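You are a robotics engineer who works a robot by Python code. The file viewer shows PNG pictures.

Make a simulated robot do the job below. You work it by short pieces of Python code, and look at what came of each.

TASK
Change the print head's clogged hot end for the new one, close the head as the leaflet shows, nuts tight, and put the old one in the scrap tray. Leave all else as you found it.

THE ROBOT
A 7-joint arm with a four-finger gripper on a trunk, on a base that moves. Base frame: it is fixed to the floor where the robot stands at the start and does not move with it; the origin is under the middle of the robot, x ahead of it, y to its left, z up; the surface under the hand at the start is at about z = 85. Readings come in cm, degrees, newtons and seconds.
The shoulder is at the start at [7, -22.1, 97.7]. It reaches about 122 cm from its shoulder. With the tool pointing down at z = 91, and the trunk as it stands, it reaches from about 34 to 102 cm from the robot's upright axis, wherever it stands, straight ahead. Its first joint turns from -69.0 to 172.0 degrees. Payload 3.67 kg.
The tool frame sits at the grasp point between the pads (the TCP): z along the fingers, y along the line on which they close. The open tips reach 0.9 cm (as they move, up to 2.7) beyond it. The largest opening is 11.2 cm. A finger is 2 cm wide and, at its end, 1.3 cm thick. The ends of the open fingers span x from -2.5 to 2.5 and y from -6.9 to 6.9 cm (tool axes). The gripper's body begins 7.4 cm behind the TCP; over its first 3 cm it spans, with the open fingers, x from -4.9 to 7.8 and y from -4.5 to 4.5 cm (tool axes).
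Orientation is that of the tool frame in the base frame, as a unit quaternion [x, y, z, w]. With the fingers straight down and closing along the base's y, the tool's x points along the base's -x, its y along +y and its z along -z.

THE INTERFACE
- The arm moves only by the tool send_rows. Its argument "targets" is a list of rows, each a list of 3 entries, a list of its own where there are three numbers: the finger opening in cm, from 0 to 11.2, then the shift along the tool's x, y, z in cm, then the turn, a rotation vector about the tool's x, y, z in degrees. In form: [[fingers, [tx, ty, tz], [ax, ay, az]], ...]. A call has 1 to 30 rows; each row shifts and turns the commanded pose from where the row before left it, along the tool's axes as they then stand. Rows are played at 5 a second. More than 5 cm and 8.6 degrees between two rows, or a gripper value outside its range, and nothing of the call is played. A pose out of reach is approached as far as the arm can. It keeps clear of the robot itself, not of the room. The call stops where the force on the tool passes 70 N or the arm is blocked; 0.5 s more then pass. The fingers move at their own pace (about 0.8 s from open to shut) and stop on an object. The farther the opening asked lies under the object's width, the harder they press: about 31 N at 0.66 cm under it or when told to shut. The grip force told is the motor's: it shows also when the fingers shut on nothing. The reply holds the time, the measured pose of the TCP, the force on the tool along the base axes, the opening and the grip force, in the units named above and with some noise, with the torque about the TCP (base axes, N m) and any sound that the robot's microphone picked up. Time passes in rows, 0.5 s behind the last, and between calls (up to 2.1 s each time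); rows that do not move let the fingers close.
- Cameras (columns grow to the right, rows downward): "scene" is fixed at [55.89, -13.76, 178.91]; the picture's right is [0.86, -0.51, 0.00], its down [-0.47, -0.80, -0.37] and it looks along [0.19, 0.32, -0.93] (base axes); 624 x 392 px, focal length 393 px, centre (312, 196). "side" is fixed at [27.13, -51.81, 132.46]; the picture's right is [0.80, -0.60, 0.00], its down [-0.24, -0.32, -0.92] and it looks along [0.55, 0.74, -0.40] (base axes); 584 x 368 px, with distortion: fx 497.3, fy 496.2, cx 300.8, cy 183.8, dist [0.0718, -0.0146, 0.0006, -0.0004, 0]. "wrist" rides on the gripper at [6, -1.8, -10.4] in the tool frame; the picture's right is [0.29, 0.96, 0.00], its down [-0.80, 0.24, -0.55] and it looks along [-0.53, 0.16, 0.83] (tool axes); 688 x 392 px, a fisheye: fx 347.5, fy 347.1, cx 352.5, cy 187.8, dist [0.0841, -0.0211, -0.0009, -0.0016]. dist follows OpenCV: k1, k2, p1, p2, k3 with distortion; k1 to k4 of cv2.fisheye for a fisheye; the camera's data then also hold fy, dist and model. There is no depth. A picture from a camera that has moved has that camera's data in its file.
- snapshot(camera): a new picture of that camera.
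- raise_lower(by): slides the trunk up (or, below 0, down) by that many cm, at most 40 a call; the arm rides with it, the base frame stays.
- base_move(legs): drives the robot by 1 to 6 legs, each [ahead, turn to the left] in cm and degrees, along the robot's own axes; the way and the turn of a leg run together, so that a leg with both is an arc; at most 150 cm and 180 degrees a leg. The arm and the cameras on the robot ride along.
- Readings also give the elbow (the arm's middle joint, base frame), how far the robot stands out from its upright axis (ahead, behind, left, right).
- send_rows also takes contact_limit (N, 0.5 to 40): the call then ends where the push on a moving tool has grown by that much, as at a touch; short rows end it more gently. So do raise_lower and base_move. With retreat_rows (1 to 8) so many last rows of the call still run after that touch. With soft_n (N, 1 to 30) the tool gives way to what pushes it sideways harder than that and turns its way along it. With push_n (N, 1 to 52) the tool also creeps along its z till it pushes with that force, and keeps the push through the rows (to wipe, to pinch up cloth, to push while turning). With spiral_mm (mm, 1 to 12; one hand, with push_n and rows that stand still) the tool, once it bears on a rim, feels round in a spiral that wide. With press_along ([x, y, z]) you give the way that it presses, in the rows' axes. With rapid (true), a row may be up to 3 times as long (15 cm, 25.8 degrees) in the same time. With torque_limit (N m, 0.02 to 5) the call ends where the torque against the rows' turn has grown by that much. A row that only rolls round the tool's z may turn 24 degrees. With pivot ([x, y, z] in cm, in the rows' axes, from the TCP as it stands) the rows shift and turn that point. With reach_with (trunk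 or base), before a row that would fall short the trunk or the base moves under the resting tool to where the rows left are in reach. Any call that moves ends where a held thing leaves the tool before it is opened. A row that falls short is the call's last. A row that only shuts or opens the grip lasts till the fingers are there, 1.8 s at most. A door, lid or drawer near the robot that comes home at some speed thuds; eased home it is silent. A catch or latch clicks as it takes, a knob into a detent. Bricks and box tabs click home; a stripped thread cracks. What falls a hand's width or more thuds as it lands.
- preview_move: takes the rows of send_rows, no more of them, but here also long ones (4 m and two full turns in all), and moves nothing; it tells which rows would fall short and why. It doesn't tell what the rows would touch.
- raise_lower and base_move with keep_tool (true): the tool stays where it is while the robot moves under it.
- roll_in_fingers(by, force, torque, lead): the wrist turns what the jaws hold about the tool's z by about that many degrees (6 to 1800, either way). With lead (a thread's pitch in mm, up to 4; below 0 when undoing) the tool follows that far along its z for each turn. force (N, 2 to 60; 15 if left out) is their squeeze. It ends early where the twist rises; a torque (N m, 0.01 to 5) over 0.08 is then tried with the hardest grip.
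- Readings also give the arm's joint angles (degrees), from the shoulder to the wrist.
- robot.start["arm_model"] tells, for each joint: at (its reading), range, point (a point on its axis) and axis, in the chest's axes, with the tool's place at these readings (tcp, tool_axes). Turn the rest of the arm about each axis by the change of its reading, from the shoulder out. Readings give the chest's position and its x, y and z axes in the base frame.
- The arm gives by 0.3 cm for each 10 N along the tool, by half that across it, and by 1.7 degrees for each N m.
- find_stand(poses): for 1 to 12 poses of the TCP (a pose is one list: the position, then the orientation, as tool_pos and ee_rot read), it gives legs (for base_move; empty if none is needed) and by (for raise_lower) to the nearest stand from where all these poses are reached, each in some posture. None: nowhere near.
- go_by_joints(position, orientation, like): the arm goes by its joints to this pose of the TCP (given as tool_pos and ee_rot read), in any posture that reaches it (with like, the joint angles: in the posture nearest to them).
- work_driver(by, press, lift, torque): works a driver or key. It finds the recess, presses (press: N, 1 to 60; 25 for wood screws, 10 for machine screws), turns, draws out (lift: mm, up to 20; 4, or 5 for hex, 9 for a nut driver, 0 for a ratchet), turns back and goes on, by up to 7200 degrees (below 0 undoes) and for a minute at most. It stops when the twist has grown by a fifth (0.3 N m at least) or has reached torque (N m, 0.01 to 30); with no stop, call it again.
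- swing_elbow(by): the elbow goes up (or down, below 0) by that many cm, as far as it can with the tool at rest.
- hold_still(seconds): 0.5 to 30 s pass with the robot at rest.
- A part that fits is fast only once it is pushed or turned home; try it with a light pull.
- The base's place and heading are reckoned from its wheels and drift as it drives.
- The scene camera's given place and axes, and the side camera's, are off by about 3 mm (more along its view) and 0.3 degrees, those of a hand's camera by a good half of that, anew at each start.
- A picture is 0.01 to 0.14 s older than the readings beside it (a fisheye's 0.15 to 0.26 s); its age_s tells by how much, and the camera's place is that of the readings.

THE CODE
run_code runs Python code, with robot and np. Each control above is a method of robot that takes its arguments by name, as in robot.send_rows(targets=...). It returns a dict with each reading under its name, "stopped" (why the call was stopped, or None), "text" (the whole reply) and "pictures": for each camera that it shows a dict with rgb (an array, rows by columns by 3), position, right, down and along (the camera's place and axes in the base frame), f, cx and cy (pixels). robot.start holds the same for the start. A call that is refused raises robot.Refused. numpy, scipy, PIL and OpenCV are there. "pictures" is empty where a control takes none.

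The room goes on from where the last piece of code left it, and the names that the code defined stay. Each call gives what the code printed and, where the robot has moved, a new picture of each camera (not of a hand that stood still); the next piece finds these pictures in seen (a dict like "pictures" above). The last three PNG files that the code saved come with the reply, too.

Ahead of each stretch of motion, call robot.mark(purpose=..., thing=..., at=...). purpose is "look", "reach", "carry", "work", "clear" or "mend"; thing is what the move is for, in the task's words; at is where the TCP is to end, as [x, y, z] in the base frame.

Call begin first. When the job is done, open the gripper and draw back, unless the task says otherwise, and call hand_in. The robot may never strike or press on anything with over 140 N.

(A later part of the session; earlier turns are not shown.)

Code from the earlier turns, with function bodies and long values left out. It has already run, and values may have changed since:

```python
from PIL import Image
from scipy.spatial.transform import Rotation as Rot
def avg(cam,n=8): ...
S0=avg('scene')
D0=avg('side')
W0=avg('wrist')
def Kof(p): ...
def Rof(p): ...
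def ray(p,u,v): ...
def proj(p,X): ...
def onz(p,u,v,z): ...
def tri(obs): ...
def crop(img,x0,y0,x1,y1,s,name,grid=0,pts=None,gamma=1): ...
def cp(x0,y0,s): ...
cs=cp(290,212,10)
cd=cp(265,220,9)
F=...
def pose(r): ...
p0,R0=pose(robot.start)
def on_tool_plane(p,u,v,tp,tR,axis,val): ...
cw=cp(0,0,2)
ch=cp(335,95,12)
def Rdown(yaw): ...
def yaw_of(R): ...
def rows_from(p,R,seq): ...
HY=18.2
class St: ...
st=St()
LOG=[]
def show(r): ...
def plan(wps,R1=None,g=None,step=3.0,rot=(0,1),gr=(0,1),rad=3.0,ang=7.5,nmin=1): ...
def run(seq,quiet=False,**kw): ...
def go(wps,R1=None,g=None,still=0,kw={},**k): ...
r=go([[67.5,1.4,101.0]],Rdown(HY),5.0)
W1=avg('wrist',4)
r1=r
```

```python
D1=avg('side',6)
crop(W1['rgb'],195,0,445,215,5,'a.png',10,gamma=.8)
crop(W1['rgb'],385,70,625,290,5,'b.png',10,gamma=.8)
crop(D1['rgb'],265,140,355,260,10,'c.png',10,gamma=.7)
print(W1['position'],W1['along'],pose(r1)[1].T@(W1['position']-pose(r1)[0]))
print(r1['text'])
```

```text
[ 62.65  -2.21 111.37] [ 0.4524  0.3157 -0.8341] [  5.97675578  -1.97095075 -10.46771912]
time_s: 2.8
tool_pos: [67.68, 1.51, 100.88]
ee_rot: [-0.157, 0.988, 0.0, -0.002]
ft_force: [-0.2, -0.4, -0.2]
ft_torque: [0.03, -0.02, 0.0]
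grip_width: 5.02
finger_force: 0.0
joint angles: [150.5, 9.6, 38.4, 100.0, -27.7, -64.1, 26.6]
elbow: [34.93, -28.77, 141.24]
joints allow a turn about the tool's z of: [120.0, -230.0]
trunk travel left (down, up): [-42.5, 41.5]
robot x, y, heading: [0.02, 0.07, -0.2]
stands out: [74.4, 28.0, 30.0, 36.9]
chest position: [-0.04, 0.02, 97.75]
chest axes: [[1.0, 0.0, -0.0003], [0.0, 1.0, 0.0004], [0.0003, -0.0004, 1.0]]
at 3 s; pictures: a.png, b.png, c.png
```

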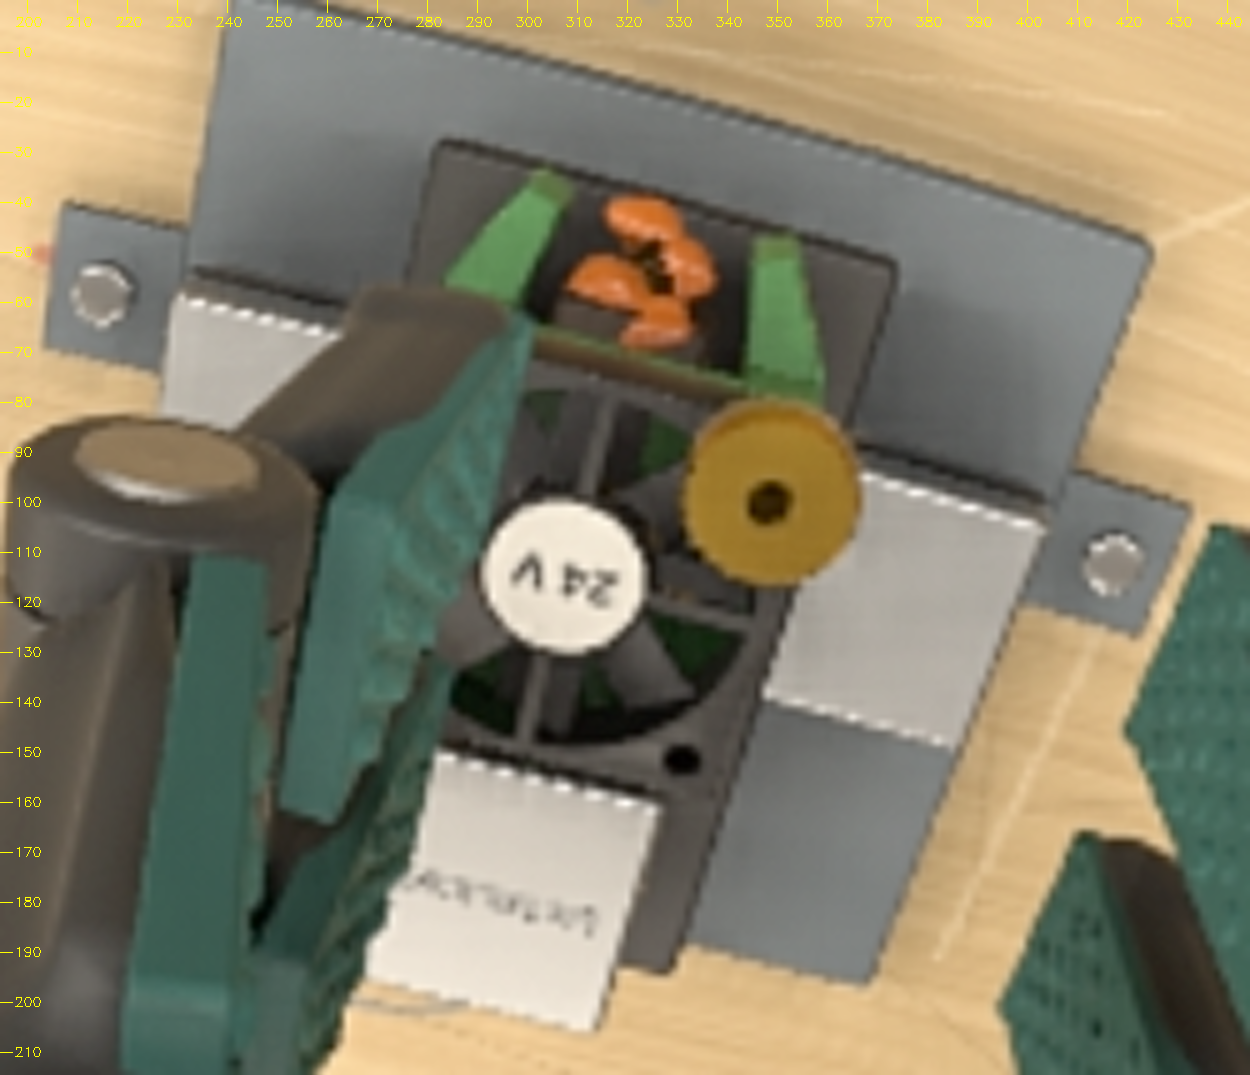

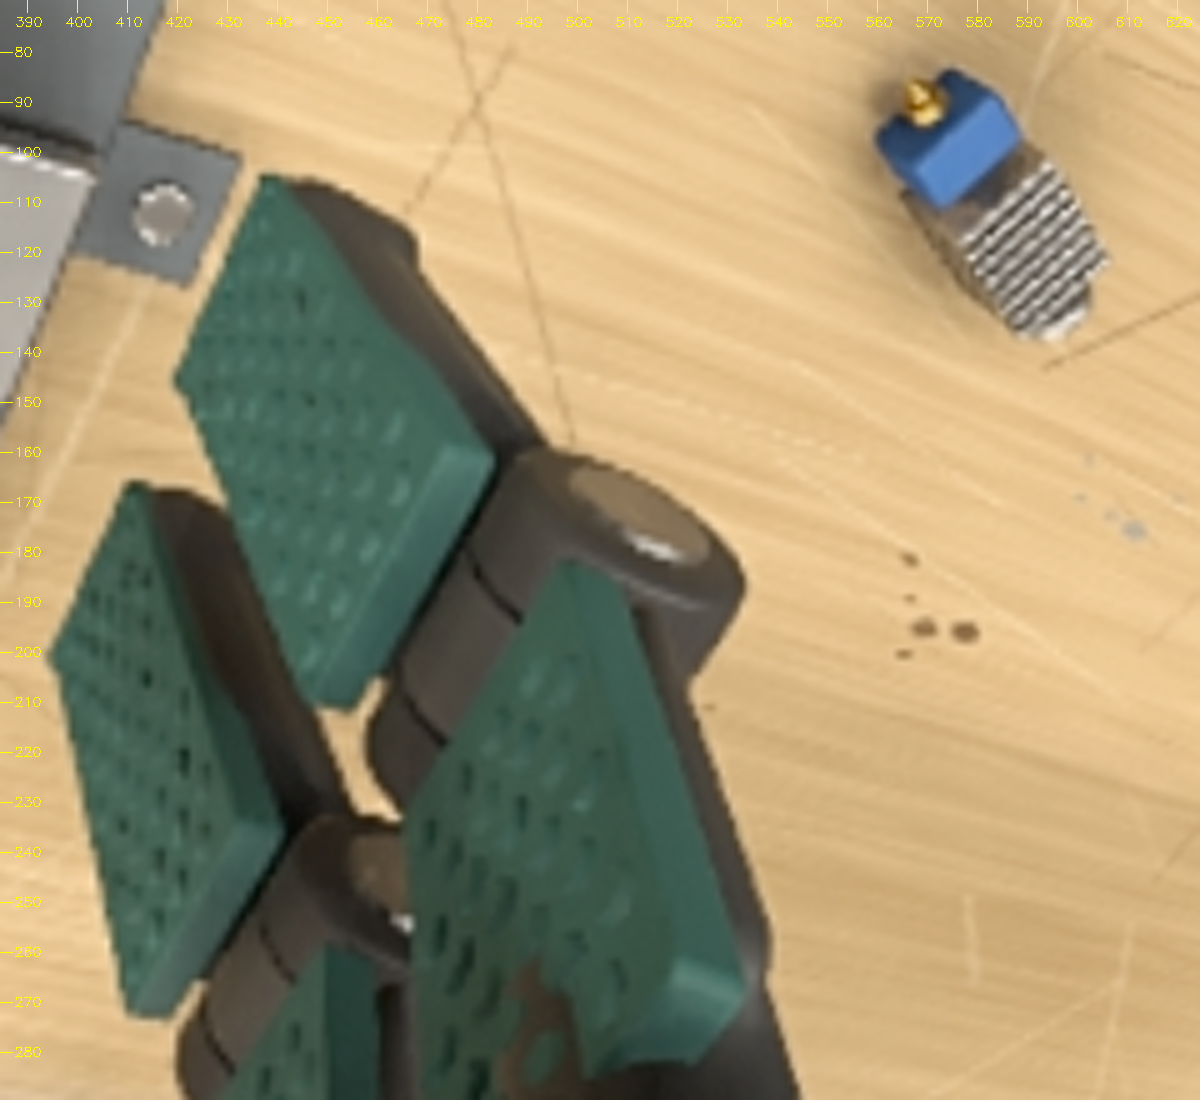

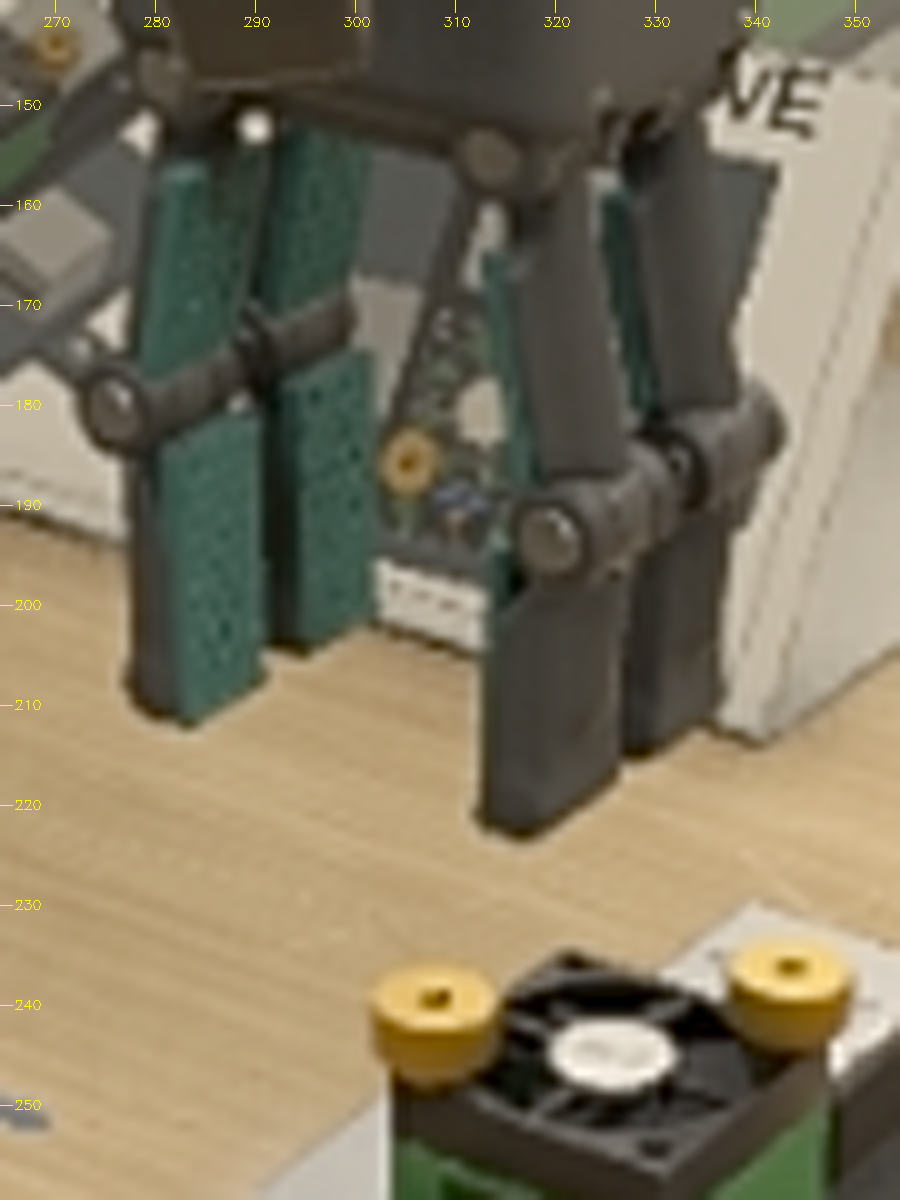

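```python
from scipy.optimize import least_squares
MP=[];MR=[]
def addmount(r):
    if 'wrist' in r.get('pictures',{}):
        w=r['pictures']['wrist'];p,R=pose(r);MP.append(R.T@(w['position']-p));MR.append(Rot.from_matrix(R.T@Rof(w)).as_quat())
addmount(robot.start);addmount(r1)
Mp=np.array([6.02,-1.85,-10.4]);MRm=Rot.from_quat(MR).mean().as_matrix()
print(MP,MRm.round(4))
def toolpose(w):
    R=Rof(w)@MRm.T;return w['position']-R@Mp,R
def adj(p,d):
    q=dict(p);R=Rof(p);U,_,Vt=np.linalg.svd(R);R=U@Vt
    q['position']=p['position']+R@d[:3];R2=R@Rot.from_rotvec(np.radians(d[3:6])).as_matrix()
    q['right'],q['down'],q['along']=R2.T;return q
PIC={'S0':(S0,0),'D0':(D0,1),'D1':(D1,1),'W0':(W0,2),'W1':(W1,2)}
OB=[]
for k,(a,b) in F.items():
    OB+= [(k,'S0',*cs(*a),.35),(k,'D0',*cd(*b),.35)]
ca=cp(195,0,5);cb=cp(385,70,5)
for k,X in {'nutA':(770,503),'fanc':(565,577),'hfar':(681,760),'s1':(1114,565),'s2':(101,294),'bl':(1153,252),'rail_l':(1046,525),'bf':(870,983),'mot_far':(597,1032),'car_n':(437,152),'rail_n':(175,293)}.items(): OB.append((k,'W1',*ca(*X),.6))
for k,X in {'sp1':(965,632),'sp2':(924,627),'sp3':(909,559),'noz':(918,85)}.items(): OB.append((k,'W1',*cb(*X),.6))
for k,X in {'sp1':(866,386),'sp2':(846,389),'sp3':(824,370),'s1':(505,353),'bl':(468,273),'bf':(512,475)}.items(): OB.append((k,'W0',*cw(*X),.7))
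c_=cp(170,170,10)
for k,X in {'sp1':(865,160),'sp2':(902,182),'sp3':(906,252)}.items(): OB.append((k,'S0',*c_(*X),.35))
OB+=[('bf','S0',*cs(441,91),.35),('noz','W0',*ch(175,293),.7),('noz','S0',*cp(230,200,16)(410,548),.7),('sp1','D0',*cp(185,230,18)(604,25),.35),('sp2','D0',*cp(185,230,18)(587,63),.35)]
# pad corners: (picture, wrist picture giving the tool pose, x, y, tip key, u, v, sigma)
PAD=[]
for x,y,X in [(2.46,5.6,(1030,288)),(.54,5.6,(980,367)),(-.54,5.6,(960,409)),(-2.46,5.6,(916,474)),(2.46,-5.6,(426,110)),(.54,-5.6,(414,215)),(-.54,-5.6,(409,267))]: PAD.append(('W0','W0',x,y,0,*cw(*X),1.5))
for x,y,X in [(2.46,2.5,(262,175)),(.54,2.5,(172,380)),(-.54,2.5,(130,482)),(-2.46,2.5,(47,657))]: PAD.append(('W1','W1',x,y,1,*cb(*X),1.2))
PAD.append(('W1','W1',2.46,-2.5,1,*ca(533,317),1.2))
for x,y,X in [(2.46,2.5,(187,727)),(.54,2.5,(266,680)),(-.54,2.5,(303,652))]: PAD.append(('D1','W1',x,y,1,*cp(265,140,10)(*X),.7))
for x,y,X in [(2.46,5.6,(141,808)),(.54,5.6,(235,792)),(-.54,5.6,(276,778))]: PAD.append(('D0','W0',x,y,0,*cp(115,40,7)(*X),.7))
def BA(verbose=True):
    global CAL,PT,TIP
    names=sorted({o[0] for o in OB});nt=max(p[4] for p in PAD)+1
    X0=[tri([(PIC[o[1]][0],o[2],o[3]) for o in OB if o[0]==n])[0] for n in names]
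    x0=np.r_[np.zeros(18),np.full(nt,2.),np.ravel(X0)]
    def res(x,det=False):
        C={k:adj(p,x[6*i:6*i+6]) for k,(p,i) in PIC.items()};P_=x[18+nt:].reshape(-1,3);out=[];lab=[]
        for n,k,u,v,s in OB: out+=list((proj(C[k],P_[names.index(n)])[0]-[u,v])/s);lab.append((n,k,s))
        for k,w,a,b,t,u,v,s in PAD:
            tp,tR=toolpose(PIC[w][0]);out+=list((proj(C[k],tp+tR@[a,b,x[18+t]])[0]-[u,v])/s);lab.append(((a,b),k,s))
        if det: return lab,np.array(out).reshape(-1,2)
        sg=np.r_[[.3,.3,.5,.3,.3,.3]*2,[.17,.17,.25,.18,.18,.18]]
        return np.r_[out,x[:18]/sg,(x[18]-.9)/.05]
    s=least_squares(res,x0,loss='soft_l1',f_scale=2.)
    CAL=s.x[:18].reshape(3,6);TIP=s.x[18:18+nt];PT=dict(zip(names,s.x[18+nt:].reshape(-1,3)))
    cov=np.linalg.inv(s.jac.T@s.jac);sd=np.sqrt(np.diag(cov))
    if verbose:
        print(CAL.round(2),TIP.round(2),s.cost)
        for i,n in enumerate(names): print(n,PT[n].round(2),sd[18+nt+3*i:21+nt+3*i].round(2))
        lab,e=res(s.x,True)
        for l,ee in zip(lab,e):
            if np.abs(ee).max()>1.8: print('  res',l,(ee*l[2]).round(1))
BA()
print(toolpose(W0)[0],toolpose(W1)[0])
```

```text
[array([  6.09628715,  -1.87285257, -10.32628715])] [[ 0.2896 -0.7974 -0.5294]
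 [ 0.9571  0.2401  0.162 ]
 [-0.0021 -0.5536  0.8328]]
[[ 0.18  0.08  0.67 -0.21  0.41 -0.57]
 [ 0.43  0.65 -0.22  0.27 -0.17 -0.18]
 [ 0.02  0.02  0.15 -0.39 -0.25 -0.61]] [0.88 2.41] 104.97111653096715
bf [76.85  9.33 85.51] [0.09 0.09 0.2 ]
bl [63.85  5.   85.41] [0.06 0.07 0.13]
bn [68.21 -8.08 85.4 ] [0.09 0.09 0.16]
br [81.2  -3.8  85.77] [0.12 0.1  0.19]
car_n [68.07 -4.17 88.07] [0.06 0.06 0.13]
car_r [79.32 -0.32 88.11] [0.11 0.1  0.17]
fanc [ 7.062e+01 -2.000e-02  9.212e+01] [0.06 0.05 0.13]
hfar [71.83  2.44 92.25] [0.07 0.06 0.14]
hnear [69.4  -2.57 92.13] [0.08 0.09 0.14]
mot_far [77.05  4.2  90.86] [0.1  0.08 0.16]
mot_r [78.26  0.27 90.94] [0.1  0.1  0.16]
noz [58.4  15.94 86.  ] [0.08 0.08 0.14]
nutA [68.09  1.21 93.41] [0.05 0.05 0.13]
nutB [73.17 -1.27 93.43] [0.09 0.09 0.14]
rail_l [67.76  5.73 87.57] [0.06 0.08 0.14]
rail_n [71.83 -6.38 87.67] [0.07 0.06 0.14]
rail_r [75.48 -5.19 87.65] [0.1  0.09 0.17]
s1 [68.08  7.69 85.56] [0.06 0.07 0.13]
s2 [73.34 -7.77 85.51] [0.07 0.06 0.15]
sp1 [64.73 27.85 84.33] [0.11 0.13 0.18]
sp2 [65.17 26.9  84.32] [0.09 0.14 0.19]
sp3 [64.35 25.   84.57] [0.08 0.11 0.17]
  res ('car_n', 'S0', 0.35) [ 0.2 -0.6]
  res ('sp1', 'W1', 0.6) [-1.7 -0.4]
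  res ('s1', 'W0', 0.7) [-0.3  1.6]
  res ('bl', 'W0', 0.7) [-0.5  1.4]
  res ('noz', 'W0', 0.7) [0.4 1.3]
  res ('sp1', 'D0', 0.35) [-5.  -0.6]
  res ('sp2', 'D0', 0.35) [ 0.2 -1.4]
  res ((2.46, 2.5), 'W1', 1.2) [-2.4 -1.3]
  res ((0.54, 2.5), 'W1', 1.2) [-2.9 -0.5]
  res ((-0.54, 2.5), 'W1', 1.2) [-4.2  0.6]
  res ((-2.46, 2.5), 'W1', 1.2) [-3.4  0.4]
  res ((2.46, -2.5), 'W1', 1.2) [7.7 1.5]
[ 51.72382666  14.43729223 106.61636616] [ 67.79107159   1.38546342 100.95494243]
at 3 s; pictures: none, as the robot has not moved
```

```python
print(r1.keys(), r1['pictures'].keys(), seen['wrist']['position'], W1['position'])
OB=[o for o in OB if not(o[0] in('sp1','sp2') and o[1]=='D0')]
# generic tool points: name -> list of (pic, wristpic, signy, u, v, sigma); x fixed or free
TP=[]
def addtp(name,pic,wp,sy,uv,s,x=None): TP.append((name,pic,wp,sy,x,*uv,s))
for x,y,X in [(2.46,5.6,(1030,288)),(.54,5.6,(980,367)),(-.54,5.6,(960,409)),(-2.46,5.6,(916,474)),(2.46,-5.6,(426,110)),(.54,-5.6,(414,215)),(-.54,-5.6,(409,267))]: addtp('tip11','W0','W0',np.sign(y),cw(*X),1.5,x)
for x,y,X in [(2.46,2.5,(262,175)),(.54,2.5,(172,380)),(-.54,2.5,(130,482)),(-2.46,2.5,(47,657))]: addtp('tip5','W1','W1',1,cb(*X),1.2,x)
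addtp('tip5','W1','W1',-1,ca(533,317),1.2,2.46)
cd1=cp(265,140,10);cd0=cp(115,40,7)
for x,y,X in [(2.46,2.5,(187,727)),(.54,2.5,(266,680)),(-.54,2.5,(303,652))]: addtp('tip5','D1','W1',1,cd1(*X),.7,x)
for x,y,X in [(2.46,5.6,(141,808)),(.54,5.6,(235,792)),(-.54,5.6,(276,778))]: addtp('tip11','D0','W0',1,cd0(*X),.7,x)
addtp('k5','W1','W1',-1,ca(168,462),1.2);addtp('k5','W1','W1',1,cb(641,513),1.2)
addtp('k5','D1','W1',1,cd1(113,402),.5);addtp('k5','D1','W1',-1,cd1(549,537),.5)
addtp('k11','W0','W0',-1,cw(181,183),1.5);addtp('k11','W0','W0',1,cw(1207,455),1.5)
addtp('k11','D0','W0',1,cd0(88,568),.7);addtp('k11','D0','W0',-1,cd0(345,745),.7)
addtp('piv','W1','W1',-1,cw(386,527),2);addtp('piv','W1','W1',1,cw(1133,655),2)
addtp('piv','D1','W1',-1,cd1(492,160),.6);addtp('piv','D1','W1',1,cd1(165,80),.8)
TP0={'tip11':[0,5.6,.9],'tip5':[0,2.5,2.4],'k5':[2.6,3.3,-2.5],'k11':[2.6,6.4,-4],'piv':[2.6,2.5,-7.5]}
def BA(verbose=True,sp=.06):
    global CAL,PT,TT,DP
    names=sorted({o[0] for o in OB if sum(q[0]==o[0] for q in OB)>1});tn=list(TP0);wn=[k for k in PIC if PIC[k][1]==2]
    X0=[tri([(PIC[o[1]][0],o[2],o[3]) for o in OB if o[0]==n])[0] for n in names]
    a=18;b=a+3*len(tn);c=b+3*len(wn)
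    x0=np.r_[np.zeros(18),np.ravel([TP0[k] for k in tn]),np.zeros(3*len(wn)),np.ravel(X0)]
    def res(x,det=False):
        dp=dict(zip(wn,x[b:c].reshape(-1,3)));C={}
        for k,(p,i) in PIC.items():
            C[k]=adj(p,x[6*i:6*i+6])
            if i==2: C[k]['position']=C[k]['position']+dp[k]
        P_=x[c:].reshape(-1,3);Q=dict(zip(tn,x[a:b].reshape(-1,3)));out=[];lab=[]
        for n,k,u,v,s in OB:
            if n in names: out+=list((proj(C[k],P_[names.index(n)])[0]-[u,v])/s);lab.append((n,k,s))
        for n,k,w,sy,xx,u,v,s in TP:
            tp,tR=toolpose(PIC[w][0]);q=Q[n]
            out+=list((proj(C[k],tp+dp[w]+tR@[q[0] if xx is None else xx,sy*q[1],q[2]])[0]-[u,v])/s);lab.append(((n,sy,xx),k,s))
        if det: return lab,np.array(out).reshape(-1,2)
        sg=np.r_[[.3,.3,.5,.3,.3,.3]*2,[.17,.17,.25,.18,.18,.18]]
        return np.r_[out,x[:18]/sg,(Q['tip11'][2]-.9)/.1,(x[a:b]-x0[a:b])/2,x[b:c]/sp]
    s=least_squares(res,x0,loss='soft_l1',f_scale=2.)
    CAL=s.x[:18].reshape(3,6);TT=dict(zip(tn,s.x[a:b].reshape(-1,3)));PT=dict(zip(names,s.x[c:].reshape(-1,3)));DP=dict(zip(wn,s.x[b:c].reshape(-1,3)))
    cov=np.linalg.inv(s.jac.T@s.jac);sd=np.sqrt(np.diag(cov))
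    if verbose:
        print(CAL.round(2),{k:v.round(2) for k,v in TT.items()},{k:v.round(2) for k,v in DP.items()},s.cost)
        for i,n in enumerate(names): print(n,PT[n].round(2),sd[c+3*i:c+3+3*i].round(2))
        lab,e=res(s.x,True)
        for l,ee in zip(lab,e):
            if np.abs(ee).max()>1.8: print('  res',l,(ee*l[2]).round(1))
np.set_printoptions(suppress=True)
BA()
print(proj(adj(D0,CAL[1]),[PT['sp1'],PT['sp2'],PT['sp3']]),cp(185,230,18)(604,25),cp(185,230,18)(587,63))
```

```text
dict_keys(['stopped', 'text', 'time_s', 'tool_pos', 'ee_rot', 'ft_force', 'ft_torque', 'grip_width', 'finger_force', 'joint angles', 'elbow', "joints allow a turn about the tool's z of", 'trunk travel left (down, up)', 'robot x, y, heading', 'stands out', 'chest position', 'chest axes', 'pictures']) dict_keys([]) [ 62.65  -2.21 111.37] [ 62.65  -2.21 111.37]
[[ 0.23  0.13  0.25 -0.17  0.28 -0.3 ]
 [-0.06  0.02 -0.05 -0.28  0.07 -0.09]
 [ 0.01  0.08 -0.06 -0.2   0.01 -0.1 ]] {'tip11': array([0.  , 5.68, 0.91]), 'tip5': array([0.  , 2.77, 2.54]), 'k5': array([ 2.68,  3.97, -2.46]), 'k11': array([ 2.61,  6.84, -4.  ]), 'piv': array([ 2.62,  2.82, -7.74])} {'W0': array([0.06, 0.04, 0.07]), 'W1': array([-0.06, -0.04, -0.06])} 27.94731653140774
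bf [76.69  9.39 85.49] [0.13 0.1  0.23]
bl [63.64  5.1  85.32] [0.08 0.08 0.17]
bn [67.95 -8.07 85.4 ] [0.11 0.11 0.2 ]
br [81.01 -3.79 85.6 ] [0.15 0.12 0.22]
car_n [67.81 -4.16 88.05] [0.09 0.08 0.17]
car_r [79.16 -0.28 87.92] [0.14 0.11 0.21]
fanc [70.43 -0.   92.05] [0.09 0.07 0.17]
hfar [71.68  2.48 92.13] [0.1  0.08 0.17]
hnear [69.18 -2.54 92.08] [0.11 0.1  0.17]
mot_far [76.95  4.24 90.69] [0.12 0.09 0.19]
mot_r [78.11  0.31 90.77] [0.13 0.11 0.19]
noz [58.2  16.09 86.21] [0.09 0.09 0.18]
nutA [67.91  1.24 93.34] [0.08 0.07 0.16]
nutB [72.98 -1.24 93.34] [0.12 0.1  0.17]
rail_l [67.59  5.84 87.4 ] [0.09 0.09 0.18]
rail_n [71.56 -6.39 87.64] [0.1  0.08 0.18]
rail_r [75.26 -5.17 87.56] [0.13 0.11 0.2 ]
s1 [67.91  7.8  85.41] [0.09 0.08 0.18]
s2 [73.05 -7.78 85.47] [0.11 0.09 0.19]
sp1 [64.46 27.87 84.86] [0.1  0.14 0.21]
sp2 [64.98 26.83 84.9 ] [0.1  0.14 0.21]
sp3 [64.19 25.12 84.82] [0.1  0.13 0.21]
  res (('k5', 1, None), 'D1', 0.5) [-1.   0.1]
[[211.88154854 226.8873308 ]
 [216.78103472 228.04083189]
 [217.30343797 233.06672995]] (218.05555555555554, 230.88888888888889) (217.11111111111111, 233.0)
at 3 s; pictures: none, as the robot has not moved
```

```python
st.p=np.array([67.71,1.42,100.9]); st.R=pose(r1)[1]
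robot.mark(purpose='reach',thing='near thumb nut',at=[67.9,1.24,95.1])
r=go([[67.9,1.24,97.0],[67.9,1.24,95.15]],Rdown(HY),3.0,step=1.2,rad=1,gr=(0,.6),kw=dict(contact_limit=6))
def look(n=4):
    global W,D,S
    W=avg('wrist',n);D=avg('side',n)
    w=dict(st.last);w['pictures']={'wrist':W};addmount(w)
    print('cam tool',toolpose(W)[0].round(2),'mount',MP[-1].round(2))
    return W,D
def Wc(w): return adj(w,CAL[2])
def Dc(d): return adj(d,CAL[1])
def Sc(s): return adj(s,CAL[0])
W2,D2=look()
crop(W2['rgb'],240,40,480,280,5,'a.png',10,gamma=.8)
crop(D2['rgb'],275,190,375,290,10,'b.png',10,gamma=.7)
```

```text
t 5.8 pos [67.69  1.35 95.31] yaw 18.64 tilt [0.45 0.07] F [-0.5, -0.6, -0.4] T [-0.04, 0.0, 0.0] w 3.07 ff 0.0 stop None | cmd [67.9   1.24 95.15] J [148.2, 9.0, 36.8, 103.4, -30.0, -57.8, 27.7]
    ["joints allow a turn about the tool's z of: [120.0, -230.0]"]
cam tool [67.6   1.32 95.28] mount [  6.12  -1.82 -10.38]
at 6 s; pictures: scene, wrist, side, a.png, b.png
```

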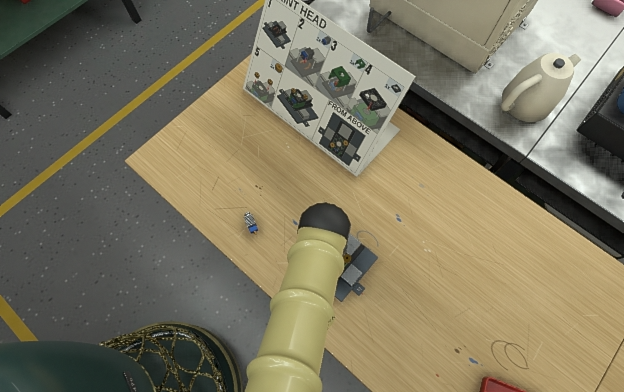

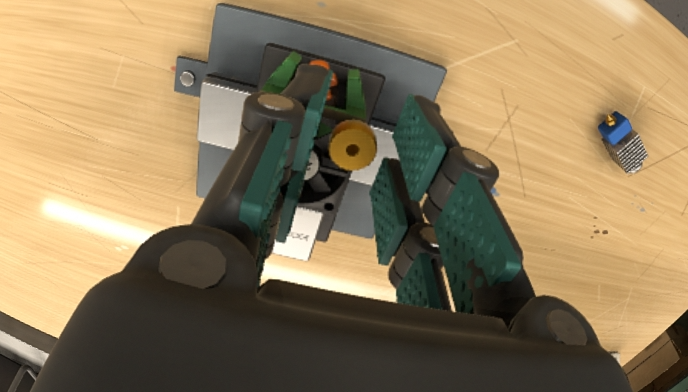

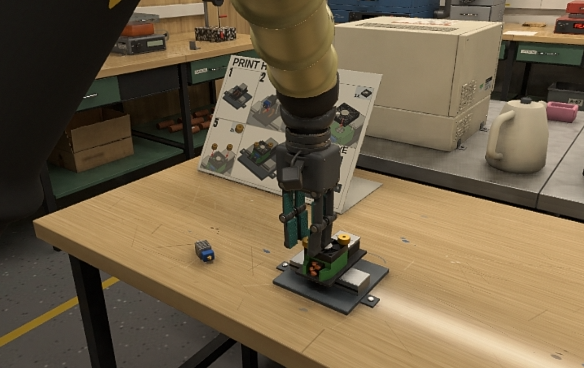

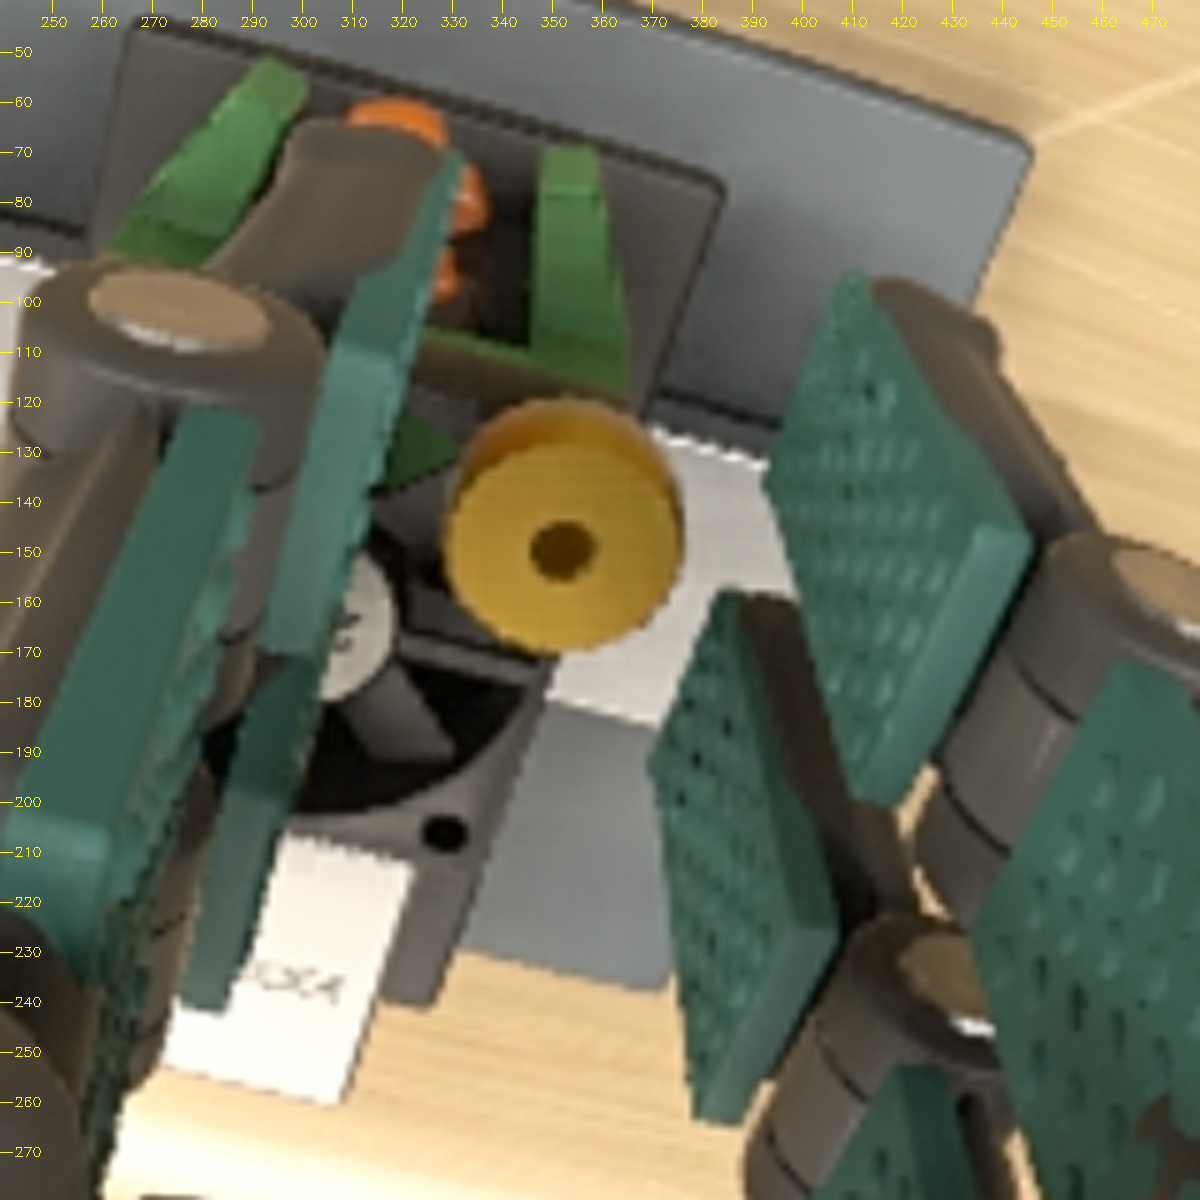

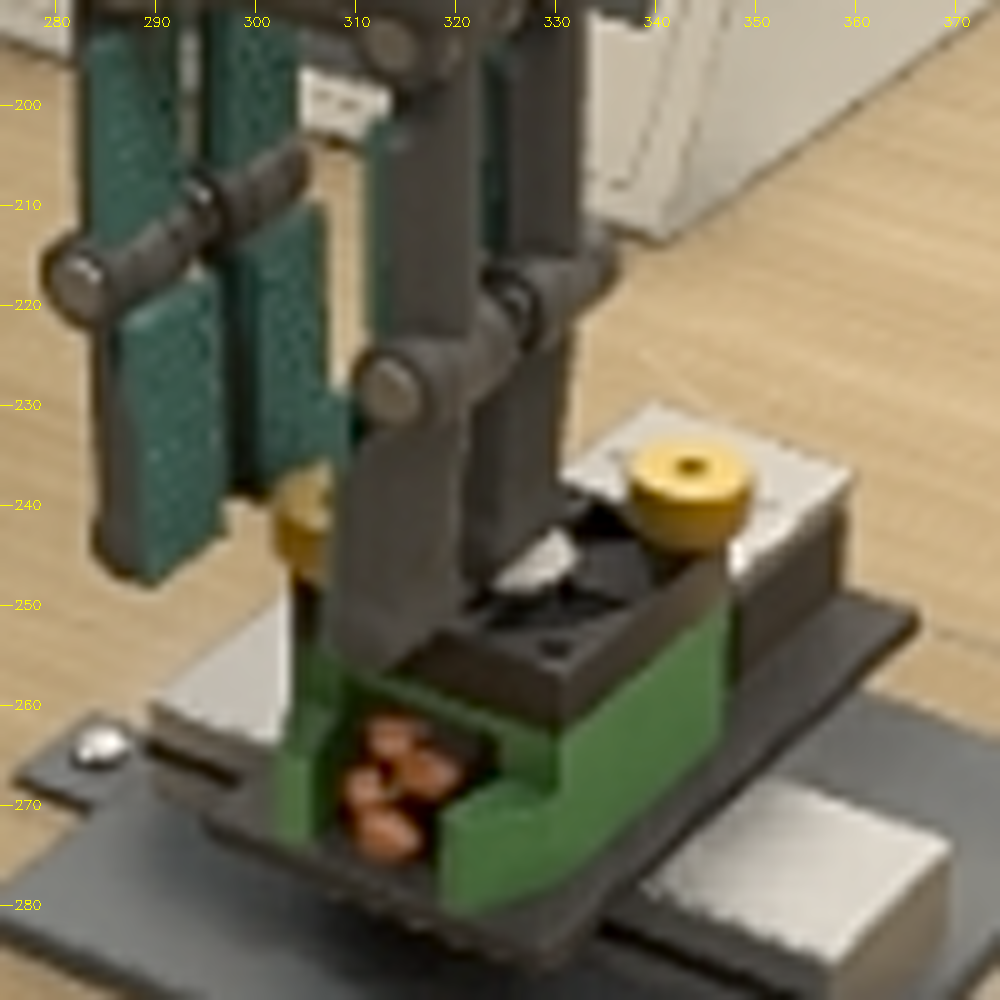

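```python
Rr=pose(r1)[1];E=Rdown(HY)@Rr.T
st.p=np.array([67.5,1.4,101.0])+E@(np.array([67.9,1.24,95.15])-np.array([67.71,1.42,100.9]));st.R=E@Rdown(HY)
print(st.p,yaw_of(st.R),np.degrees(st.R[:2,2]))
crop(W2['rgb'],165,0,405,120,5,'a.png',10,gamma=.8)
crop(W2['rgb'],560,90,680,250,6,'b.png',10,gamma=.8)
PIC['W2']=(W2,2);PIC['D2']=(D2,1)
c2=cp(240,40,5);cd2=cp(275,190,10)
for k,X in {'nutA':(564,551),'hfar':(445,833),'bl':(1034,155),'mot_far':(341,1105),'car_n':(130,32)}.items(): OB.append((k,'W2',*c2(*X),.6))
OB.append(('s2','W2',187.2,78.6,1.0))
TP0.update({'tip3':[0,1.6,2.66],'k3':[2.6,2.8,-2.3]})
for x,X in [(2.46,(850,270)),(.54,(762,480)),(-.54,(720,590)),(-2.46,(647,768))]: addtp('tip3','W2','W2',1,c2(*X),1.2,x)
addtp('tip3','W2','W2',-1,c2(463,155),1.2,2.46)
addtp('tip3','D2','W2',1,cd2(150,587),.7,2.46);addtp('tip3','D2','W2',1,cd2(228,535),.7,.54)
addtp('k3','W2','W2',-1,c2(180,311),1.2);addtp('k3','W2','W2',1,(477,160),2)
addtp('k3','D2','W2',1,cd2(78,280),.5);addtp('k3','D2','W2',-1,cd2(390,385),.5)
BA()
tp,tR=toolpose(W2);print('nut in tool',tR.T@(PT['nutA']-tp-DP['W2']))
for X in [(443,540),(684,540),(564,652),(564,445)]: print(np.linalg.norm((onz(Wc(W2),*c2(*X),PT['nutA'][2])-onz(Wc(W2),*c2(564,551),PT['nutA'][2]))).round(3))
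```

```text
[67.71313994  1.22413415 95.2506833 ] 18.341674369431956 [0.22616305 0.03651215]
[[ 0.19  0.12  0.45 -0.17  0.25 -0.31]
 [-0.08  0.02  0.19 -0.26  0.02 -0.07]
 [-0.    0.09 -0.03 -0.19  0.06 -0.1 ]] {'tip11': array([0.  , 5.66, 0.89]), 'tip5': array([-0.  ,  2.76,  2.52]), 'k5': array([ 2.66,  3.97, -2.45]), 'k11': array([ 2.6 ,  6.83, -4.  ]), 'piv': array([ 2.59,  2.82, -7.71]), 'tip3': array([0.  , 1.57, 2.67]), 'k3': array([ 2.65,  2.81, -2.32])} {'W0': array([0.05, 0.06, 0.07]), 'W1': array([-0.13,  0.03, -0.05]), 'W2': array([ 0.04, -0.11,  0.  ])} 32.95252303103925
bf [76.59  9.45 85.55] [0.12 0.09 0.22]
bl [63.58  5.18 85.39] [0.07 0.07 0.15]
bn [67.88 -7.97 85.45] [0.1  0.1  0.18]
br [80.91 -3.69 85.64] [0.14 0.11 0.2 ]
car_n [67.74 -4.08 88.11] [0.07 0.07 0.15]
car_r [79.06 -0.2  87.97] [0.13 0.11 0.19]
fanc [70.36  0.07 92.09] [0.08 0.07 0.15]
hfar [71.6   2.56 92.15] [0.09 0.07 0.16]
hnear [69.11 -2.45 92.11] [0.1  0.1  0.16]
mot_far [76.86  4.33 90.72] [0.11 0.08 0.17]
mot_r [78.01  0.39 90.8 ] [0.12 0.11 0.18]
noz [58.15 16.11 86.29] [0.08 0.09 0.18]
nutA [67.84  1.32 93.37] [0.07 0.06 0.15]
nutB [72.9  -1.16 93.36] [0.1  0.1  0.16]
rail_l [67.52  5.9  87.45] [0.08 0.08 0.17]
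rail_n [71.49 -6.29 87.69] [0.09 0.07 0.16]
rail_r [75.17 -5.08 87.6 ] [0.12 0.1  0.18]
s1 [67.84  7.86 85.47] [0.08 0.08 0.16]
s2 [72.97 -7.67 85.52] [0.09 0.08 0.16]
sp1 [64.38 27.86 84.95] [0.09 0.14 0.2 ]
sp2 [64.91 26.83 84.98] [0.09 0.13 0.2 ]
sp3 [64.12 25.12 84.9 ] [0.09 0.13 0.2 ]
  res ('bl', 'S0', 0.35) [ 0.1 -0.7]
  res (('k5', 1, None), 'D1', 0.5) [-1.1  0.1]
nut in tool [-0.20640951  0.05139577  1.91402766]
0.972
0.964
0.948
0.931
at 6 s; pictures: a.png, b.png
```

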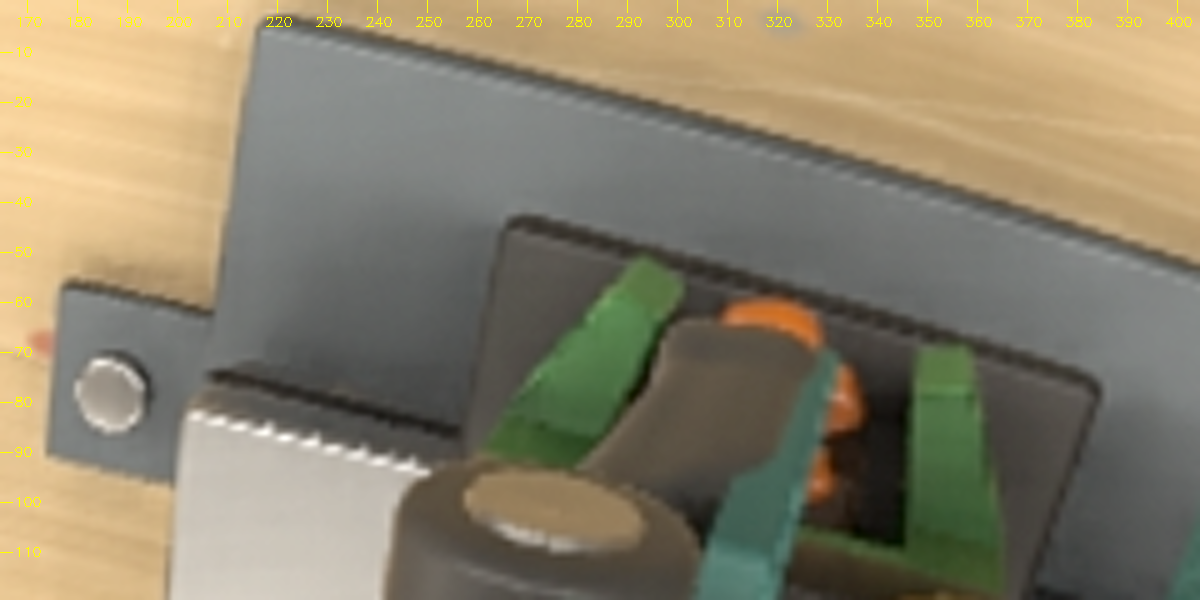

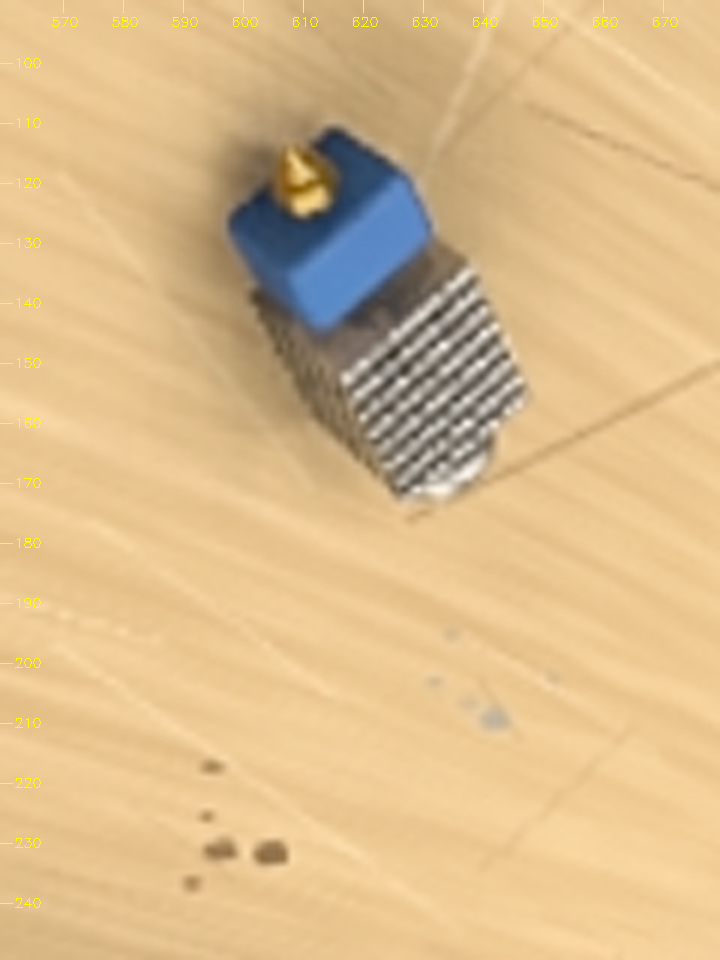

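```python
robot.mark(purpose='reach',thing='near thumb nut',at=[67.87,1.31,95.02])
r=go([[67.87,1.31,95.02]],Rdown(HY),2.6,nmin=2)
robot.mark(purpose='work',thing='near thumb nut',at=[67.87,1.31,95.5])
r=robot.roll_in_fingers(by=-1080,force=20,torque=0.6,lead=-0.8);st.last=r;LOG.append(r);show(r)
W3,D3=look()
crop(W3['rgb'],240,40,480,280,4,'a.png',10,gamma=.8)
crop(D3['rgb'],275,190,375,290,8,'b.png',10,gamma=.7)
```

```text
t 6.6 pos [67.67  1.36 95.  ] yaw 18.53 tilt [ 0.26 -0.19] F [0.1, 1.3, 0.6] T [0.03, -0.01, 0.03] w 2.57 ff 0.0 stop None | cmd [67.87  1.31 95.02] J [147.9, 8.6, 36.7, 103.0, -30.0, -58.1, 27.6]
    ["joints allow a turn about the tool's z of: [120.0, -230.0]"]
t 75.7 pos [67.99  1.39 95.19] yaw -161.47 tilt [0.81 0.02] F [-0.4, 0.1, -0.6] T [0.01, 0.03, -0.01] w 2.57 ff 0.0 stop None | cmd [67.87  1.31 95.02] J [138.2, 18.8, 51.4, 103.3, -47.4, -67.0, -138.9]
    ['mean force: [-0.32, -0.02, -0.45]', 'fingers rolled: -1080.0', 'strokes: 7']
cam tool [67.75  1.31 95.18] mount [  5.75  -1.82 -10.41]
at 76 s; pictures: scene, wrist, side, a.png, b.png
```

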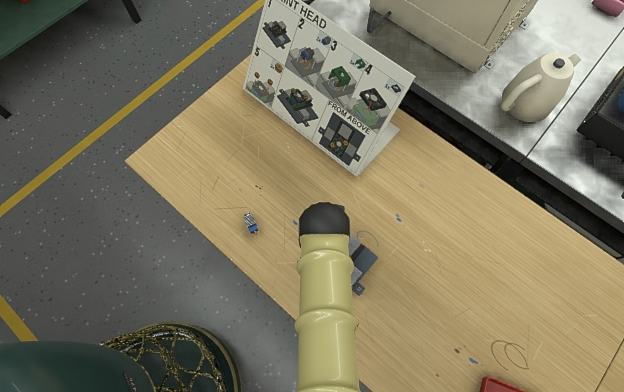

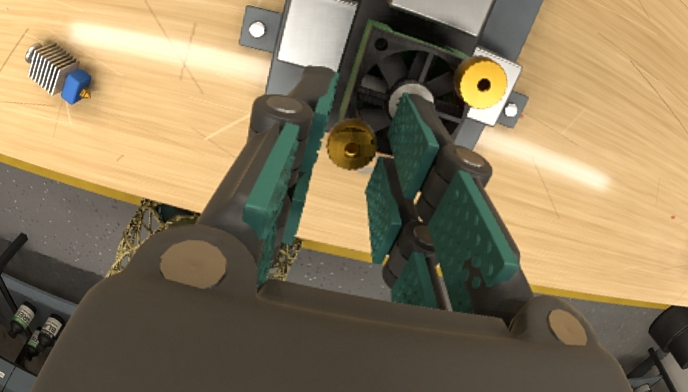

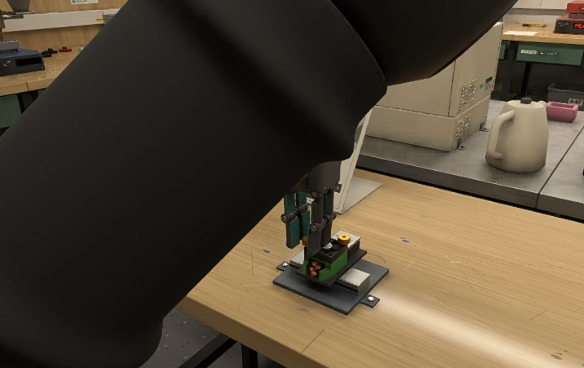

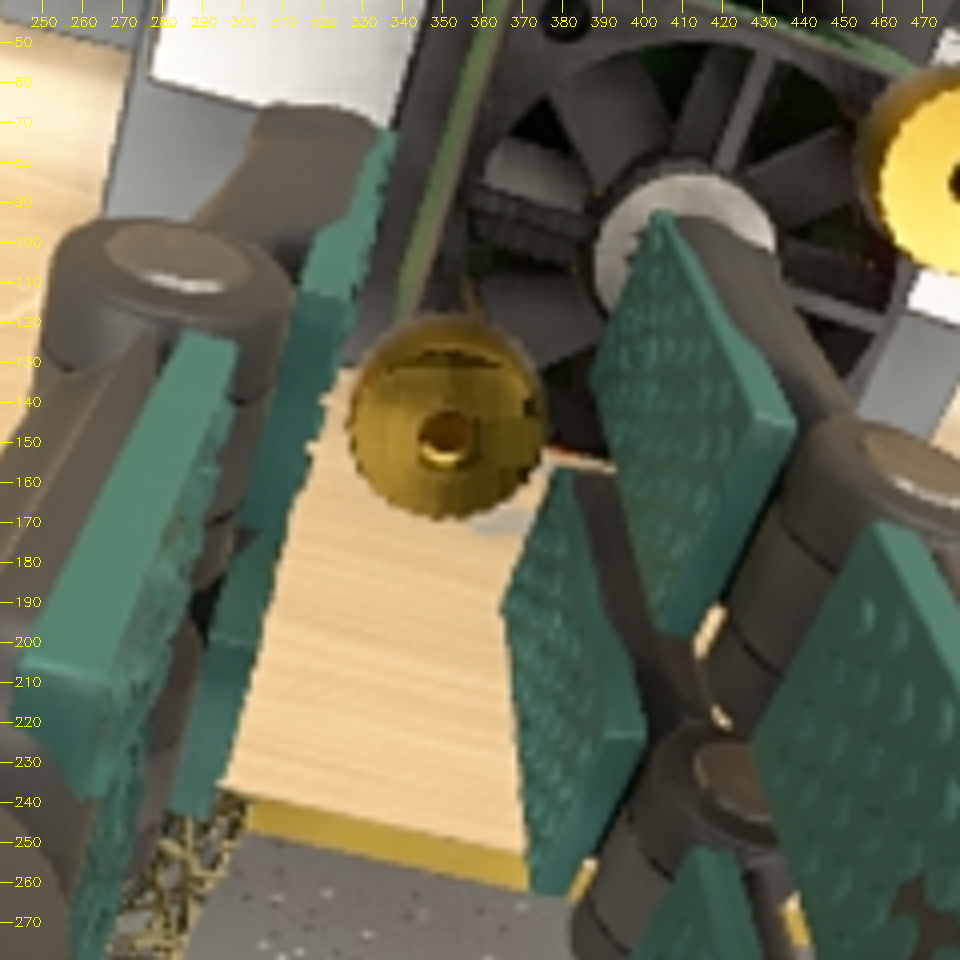

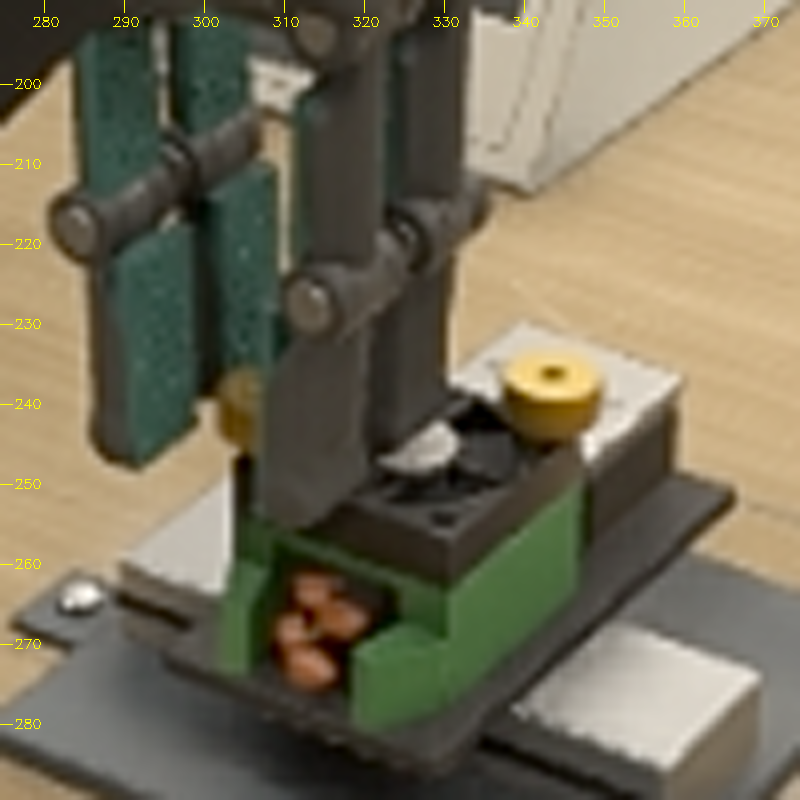

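```python
c3=cp(240,40,4)
a=crop(D0['rgb'],295,228,325,258,16,None,gamma=.7);b=crop(D2['rgb'],295,228,325,258,16,None,gamma=.7);c=crop(D3['rgb'],295,228,325,258,16,None,gamma=.7)
Image.fromarray(np.hstack([a,b,c])).save('a.png')
crop(W3['rgb'],230,0,540,180,4,'b.png',10,gamma=.8)
print(r['text'])
```

```text
time_s: 75.7
tool_pos: [67.99, 1.39, 95.19]
ee_rot: [0.987, 0.161, 0.007, 0.001]
ft_force: [-0.4, 0.1, -0.6]
mean force: [-0.32, -0.02, -0.45]
ft_torque: [0.01, 0.03, -0.01]
grip_width: 2.57
finger_force: 0.0
joint angles: [138.2, 18.8, 51.4, 103.3, -47.4, -67.0, -138.9]
elbow: [42.12, -36.31, 133.53]
trunk travel left (down, up): [-42.4, 41.6]
robot x, y, heading: [0.02, 0.07, -0.2]
stands out: [75.4, 28.0, 30.0, 45.1]
chest position: [0.01, -0.01, 97.69]
chest axes: [[1.0, 0.0, -0.0002], [0.0, 1.0, 0.0003], [0.0002, -0.0003, 1.0]]
fingers rolled: -1080.0
strokes: 7
at 76 s; pictures: a.png, b.png
```

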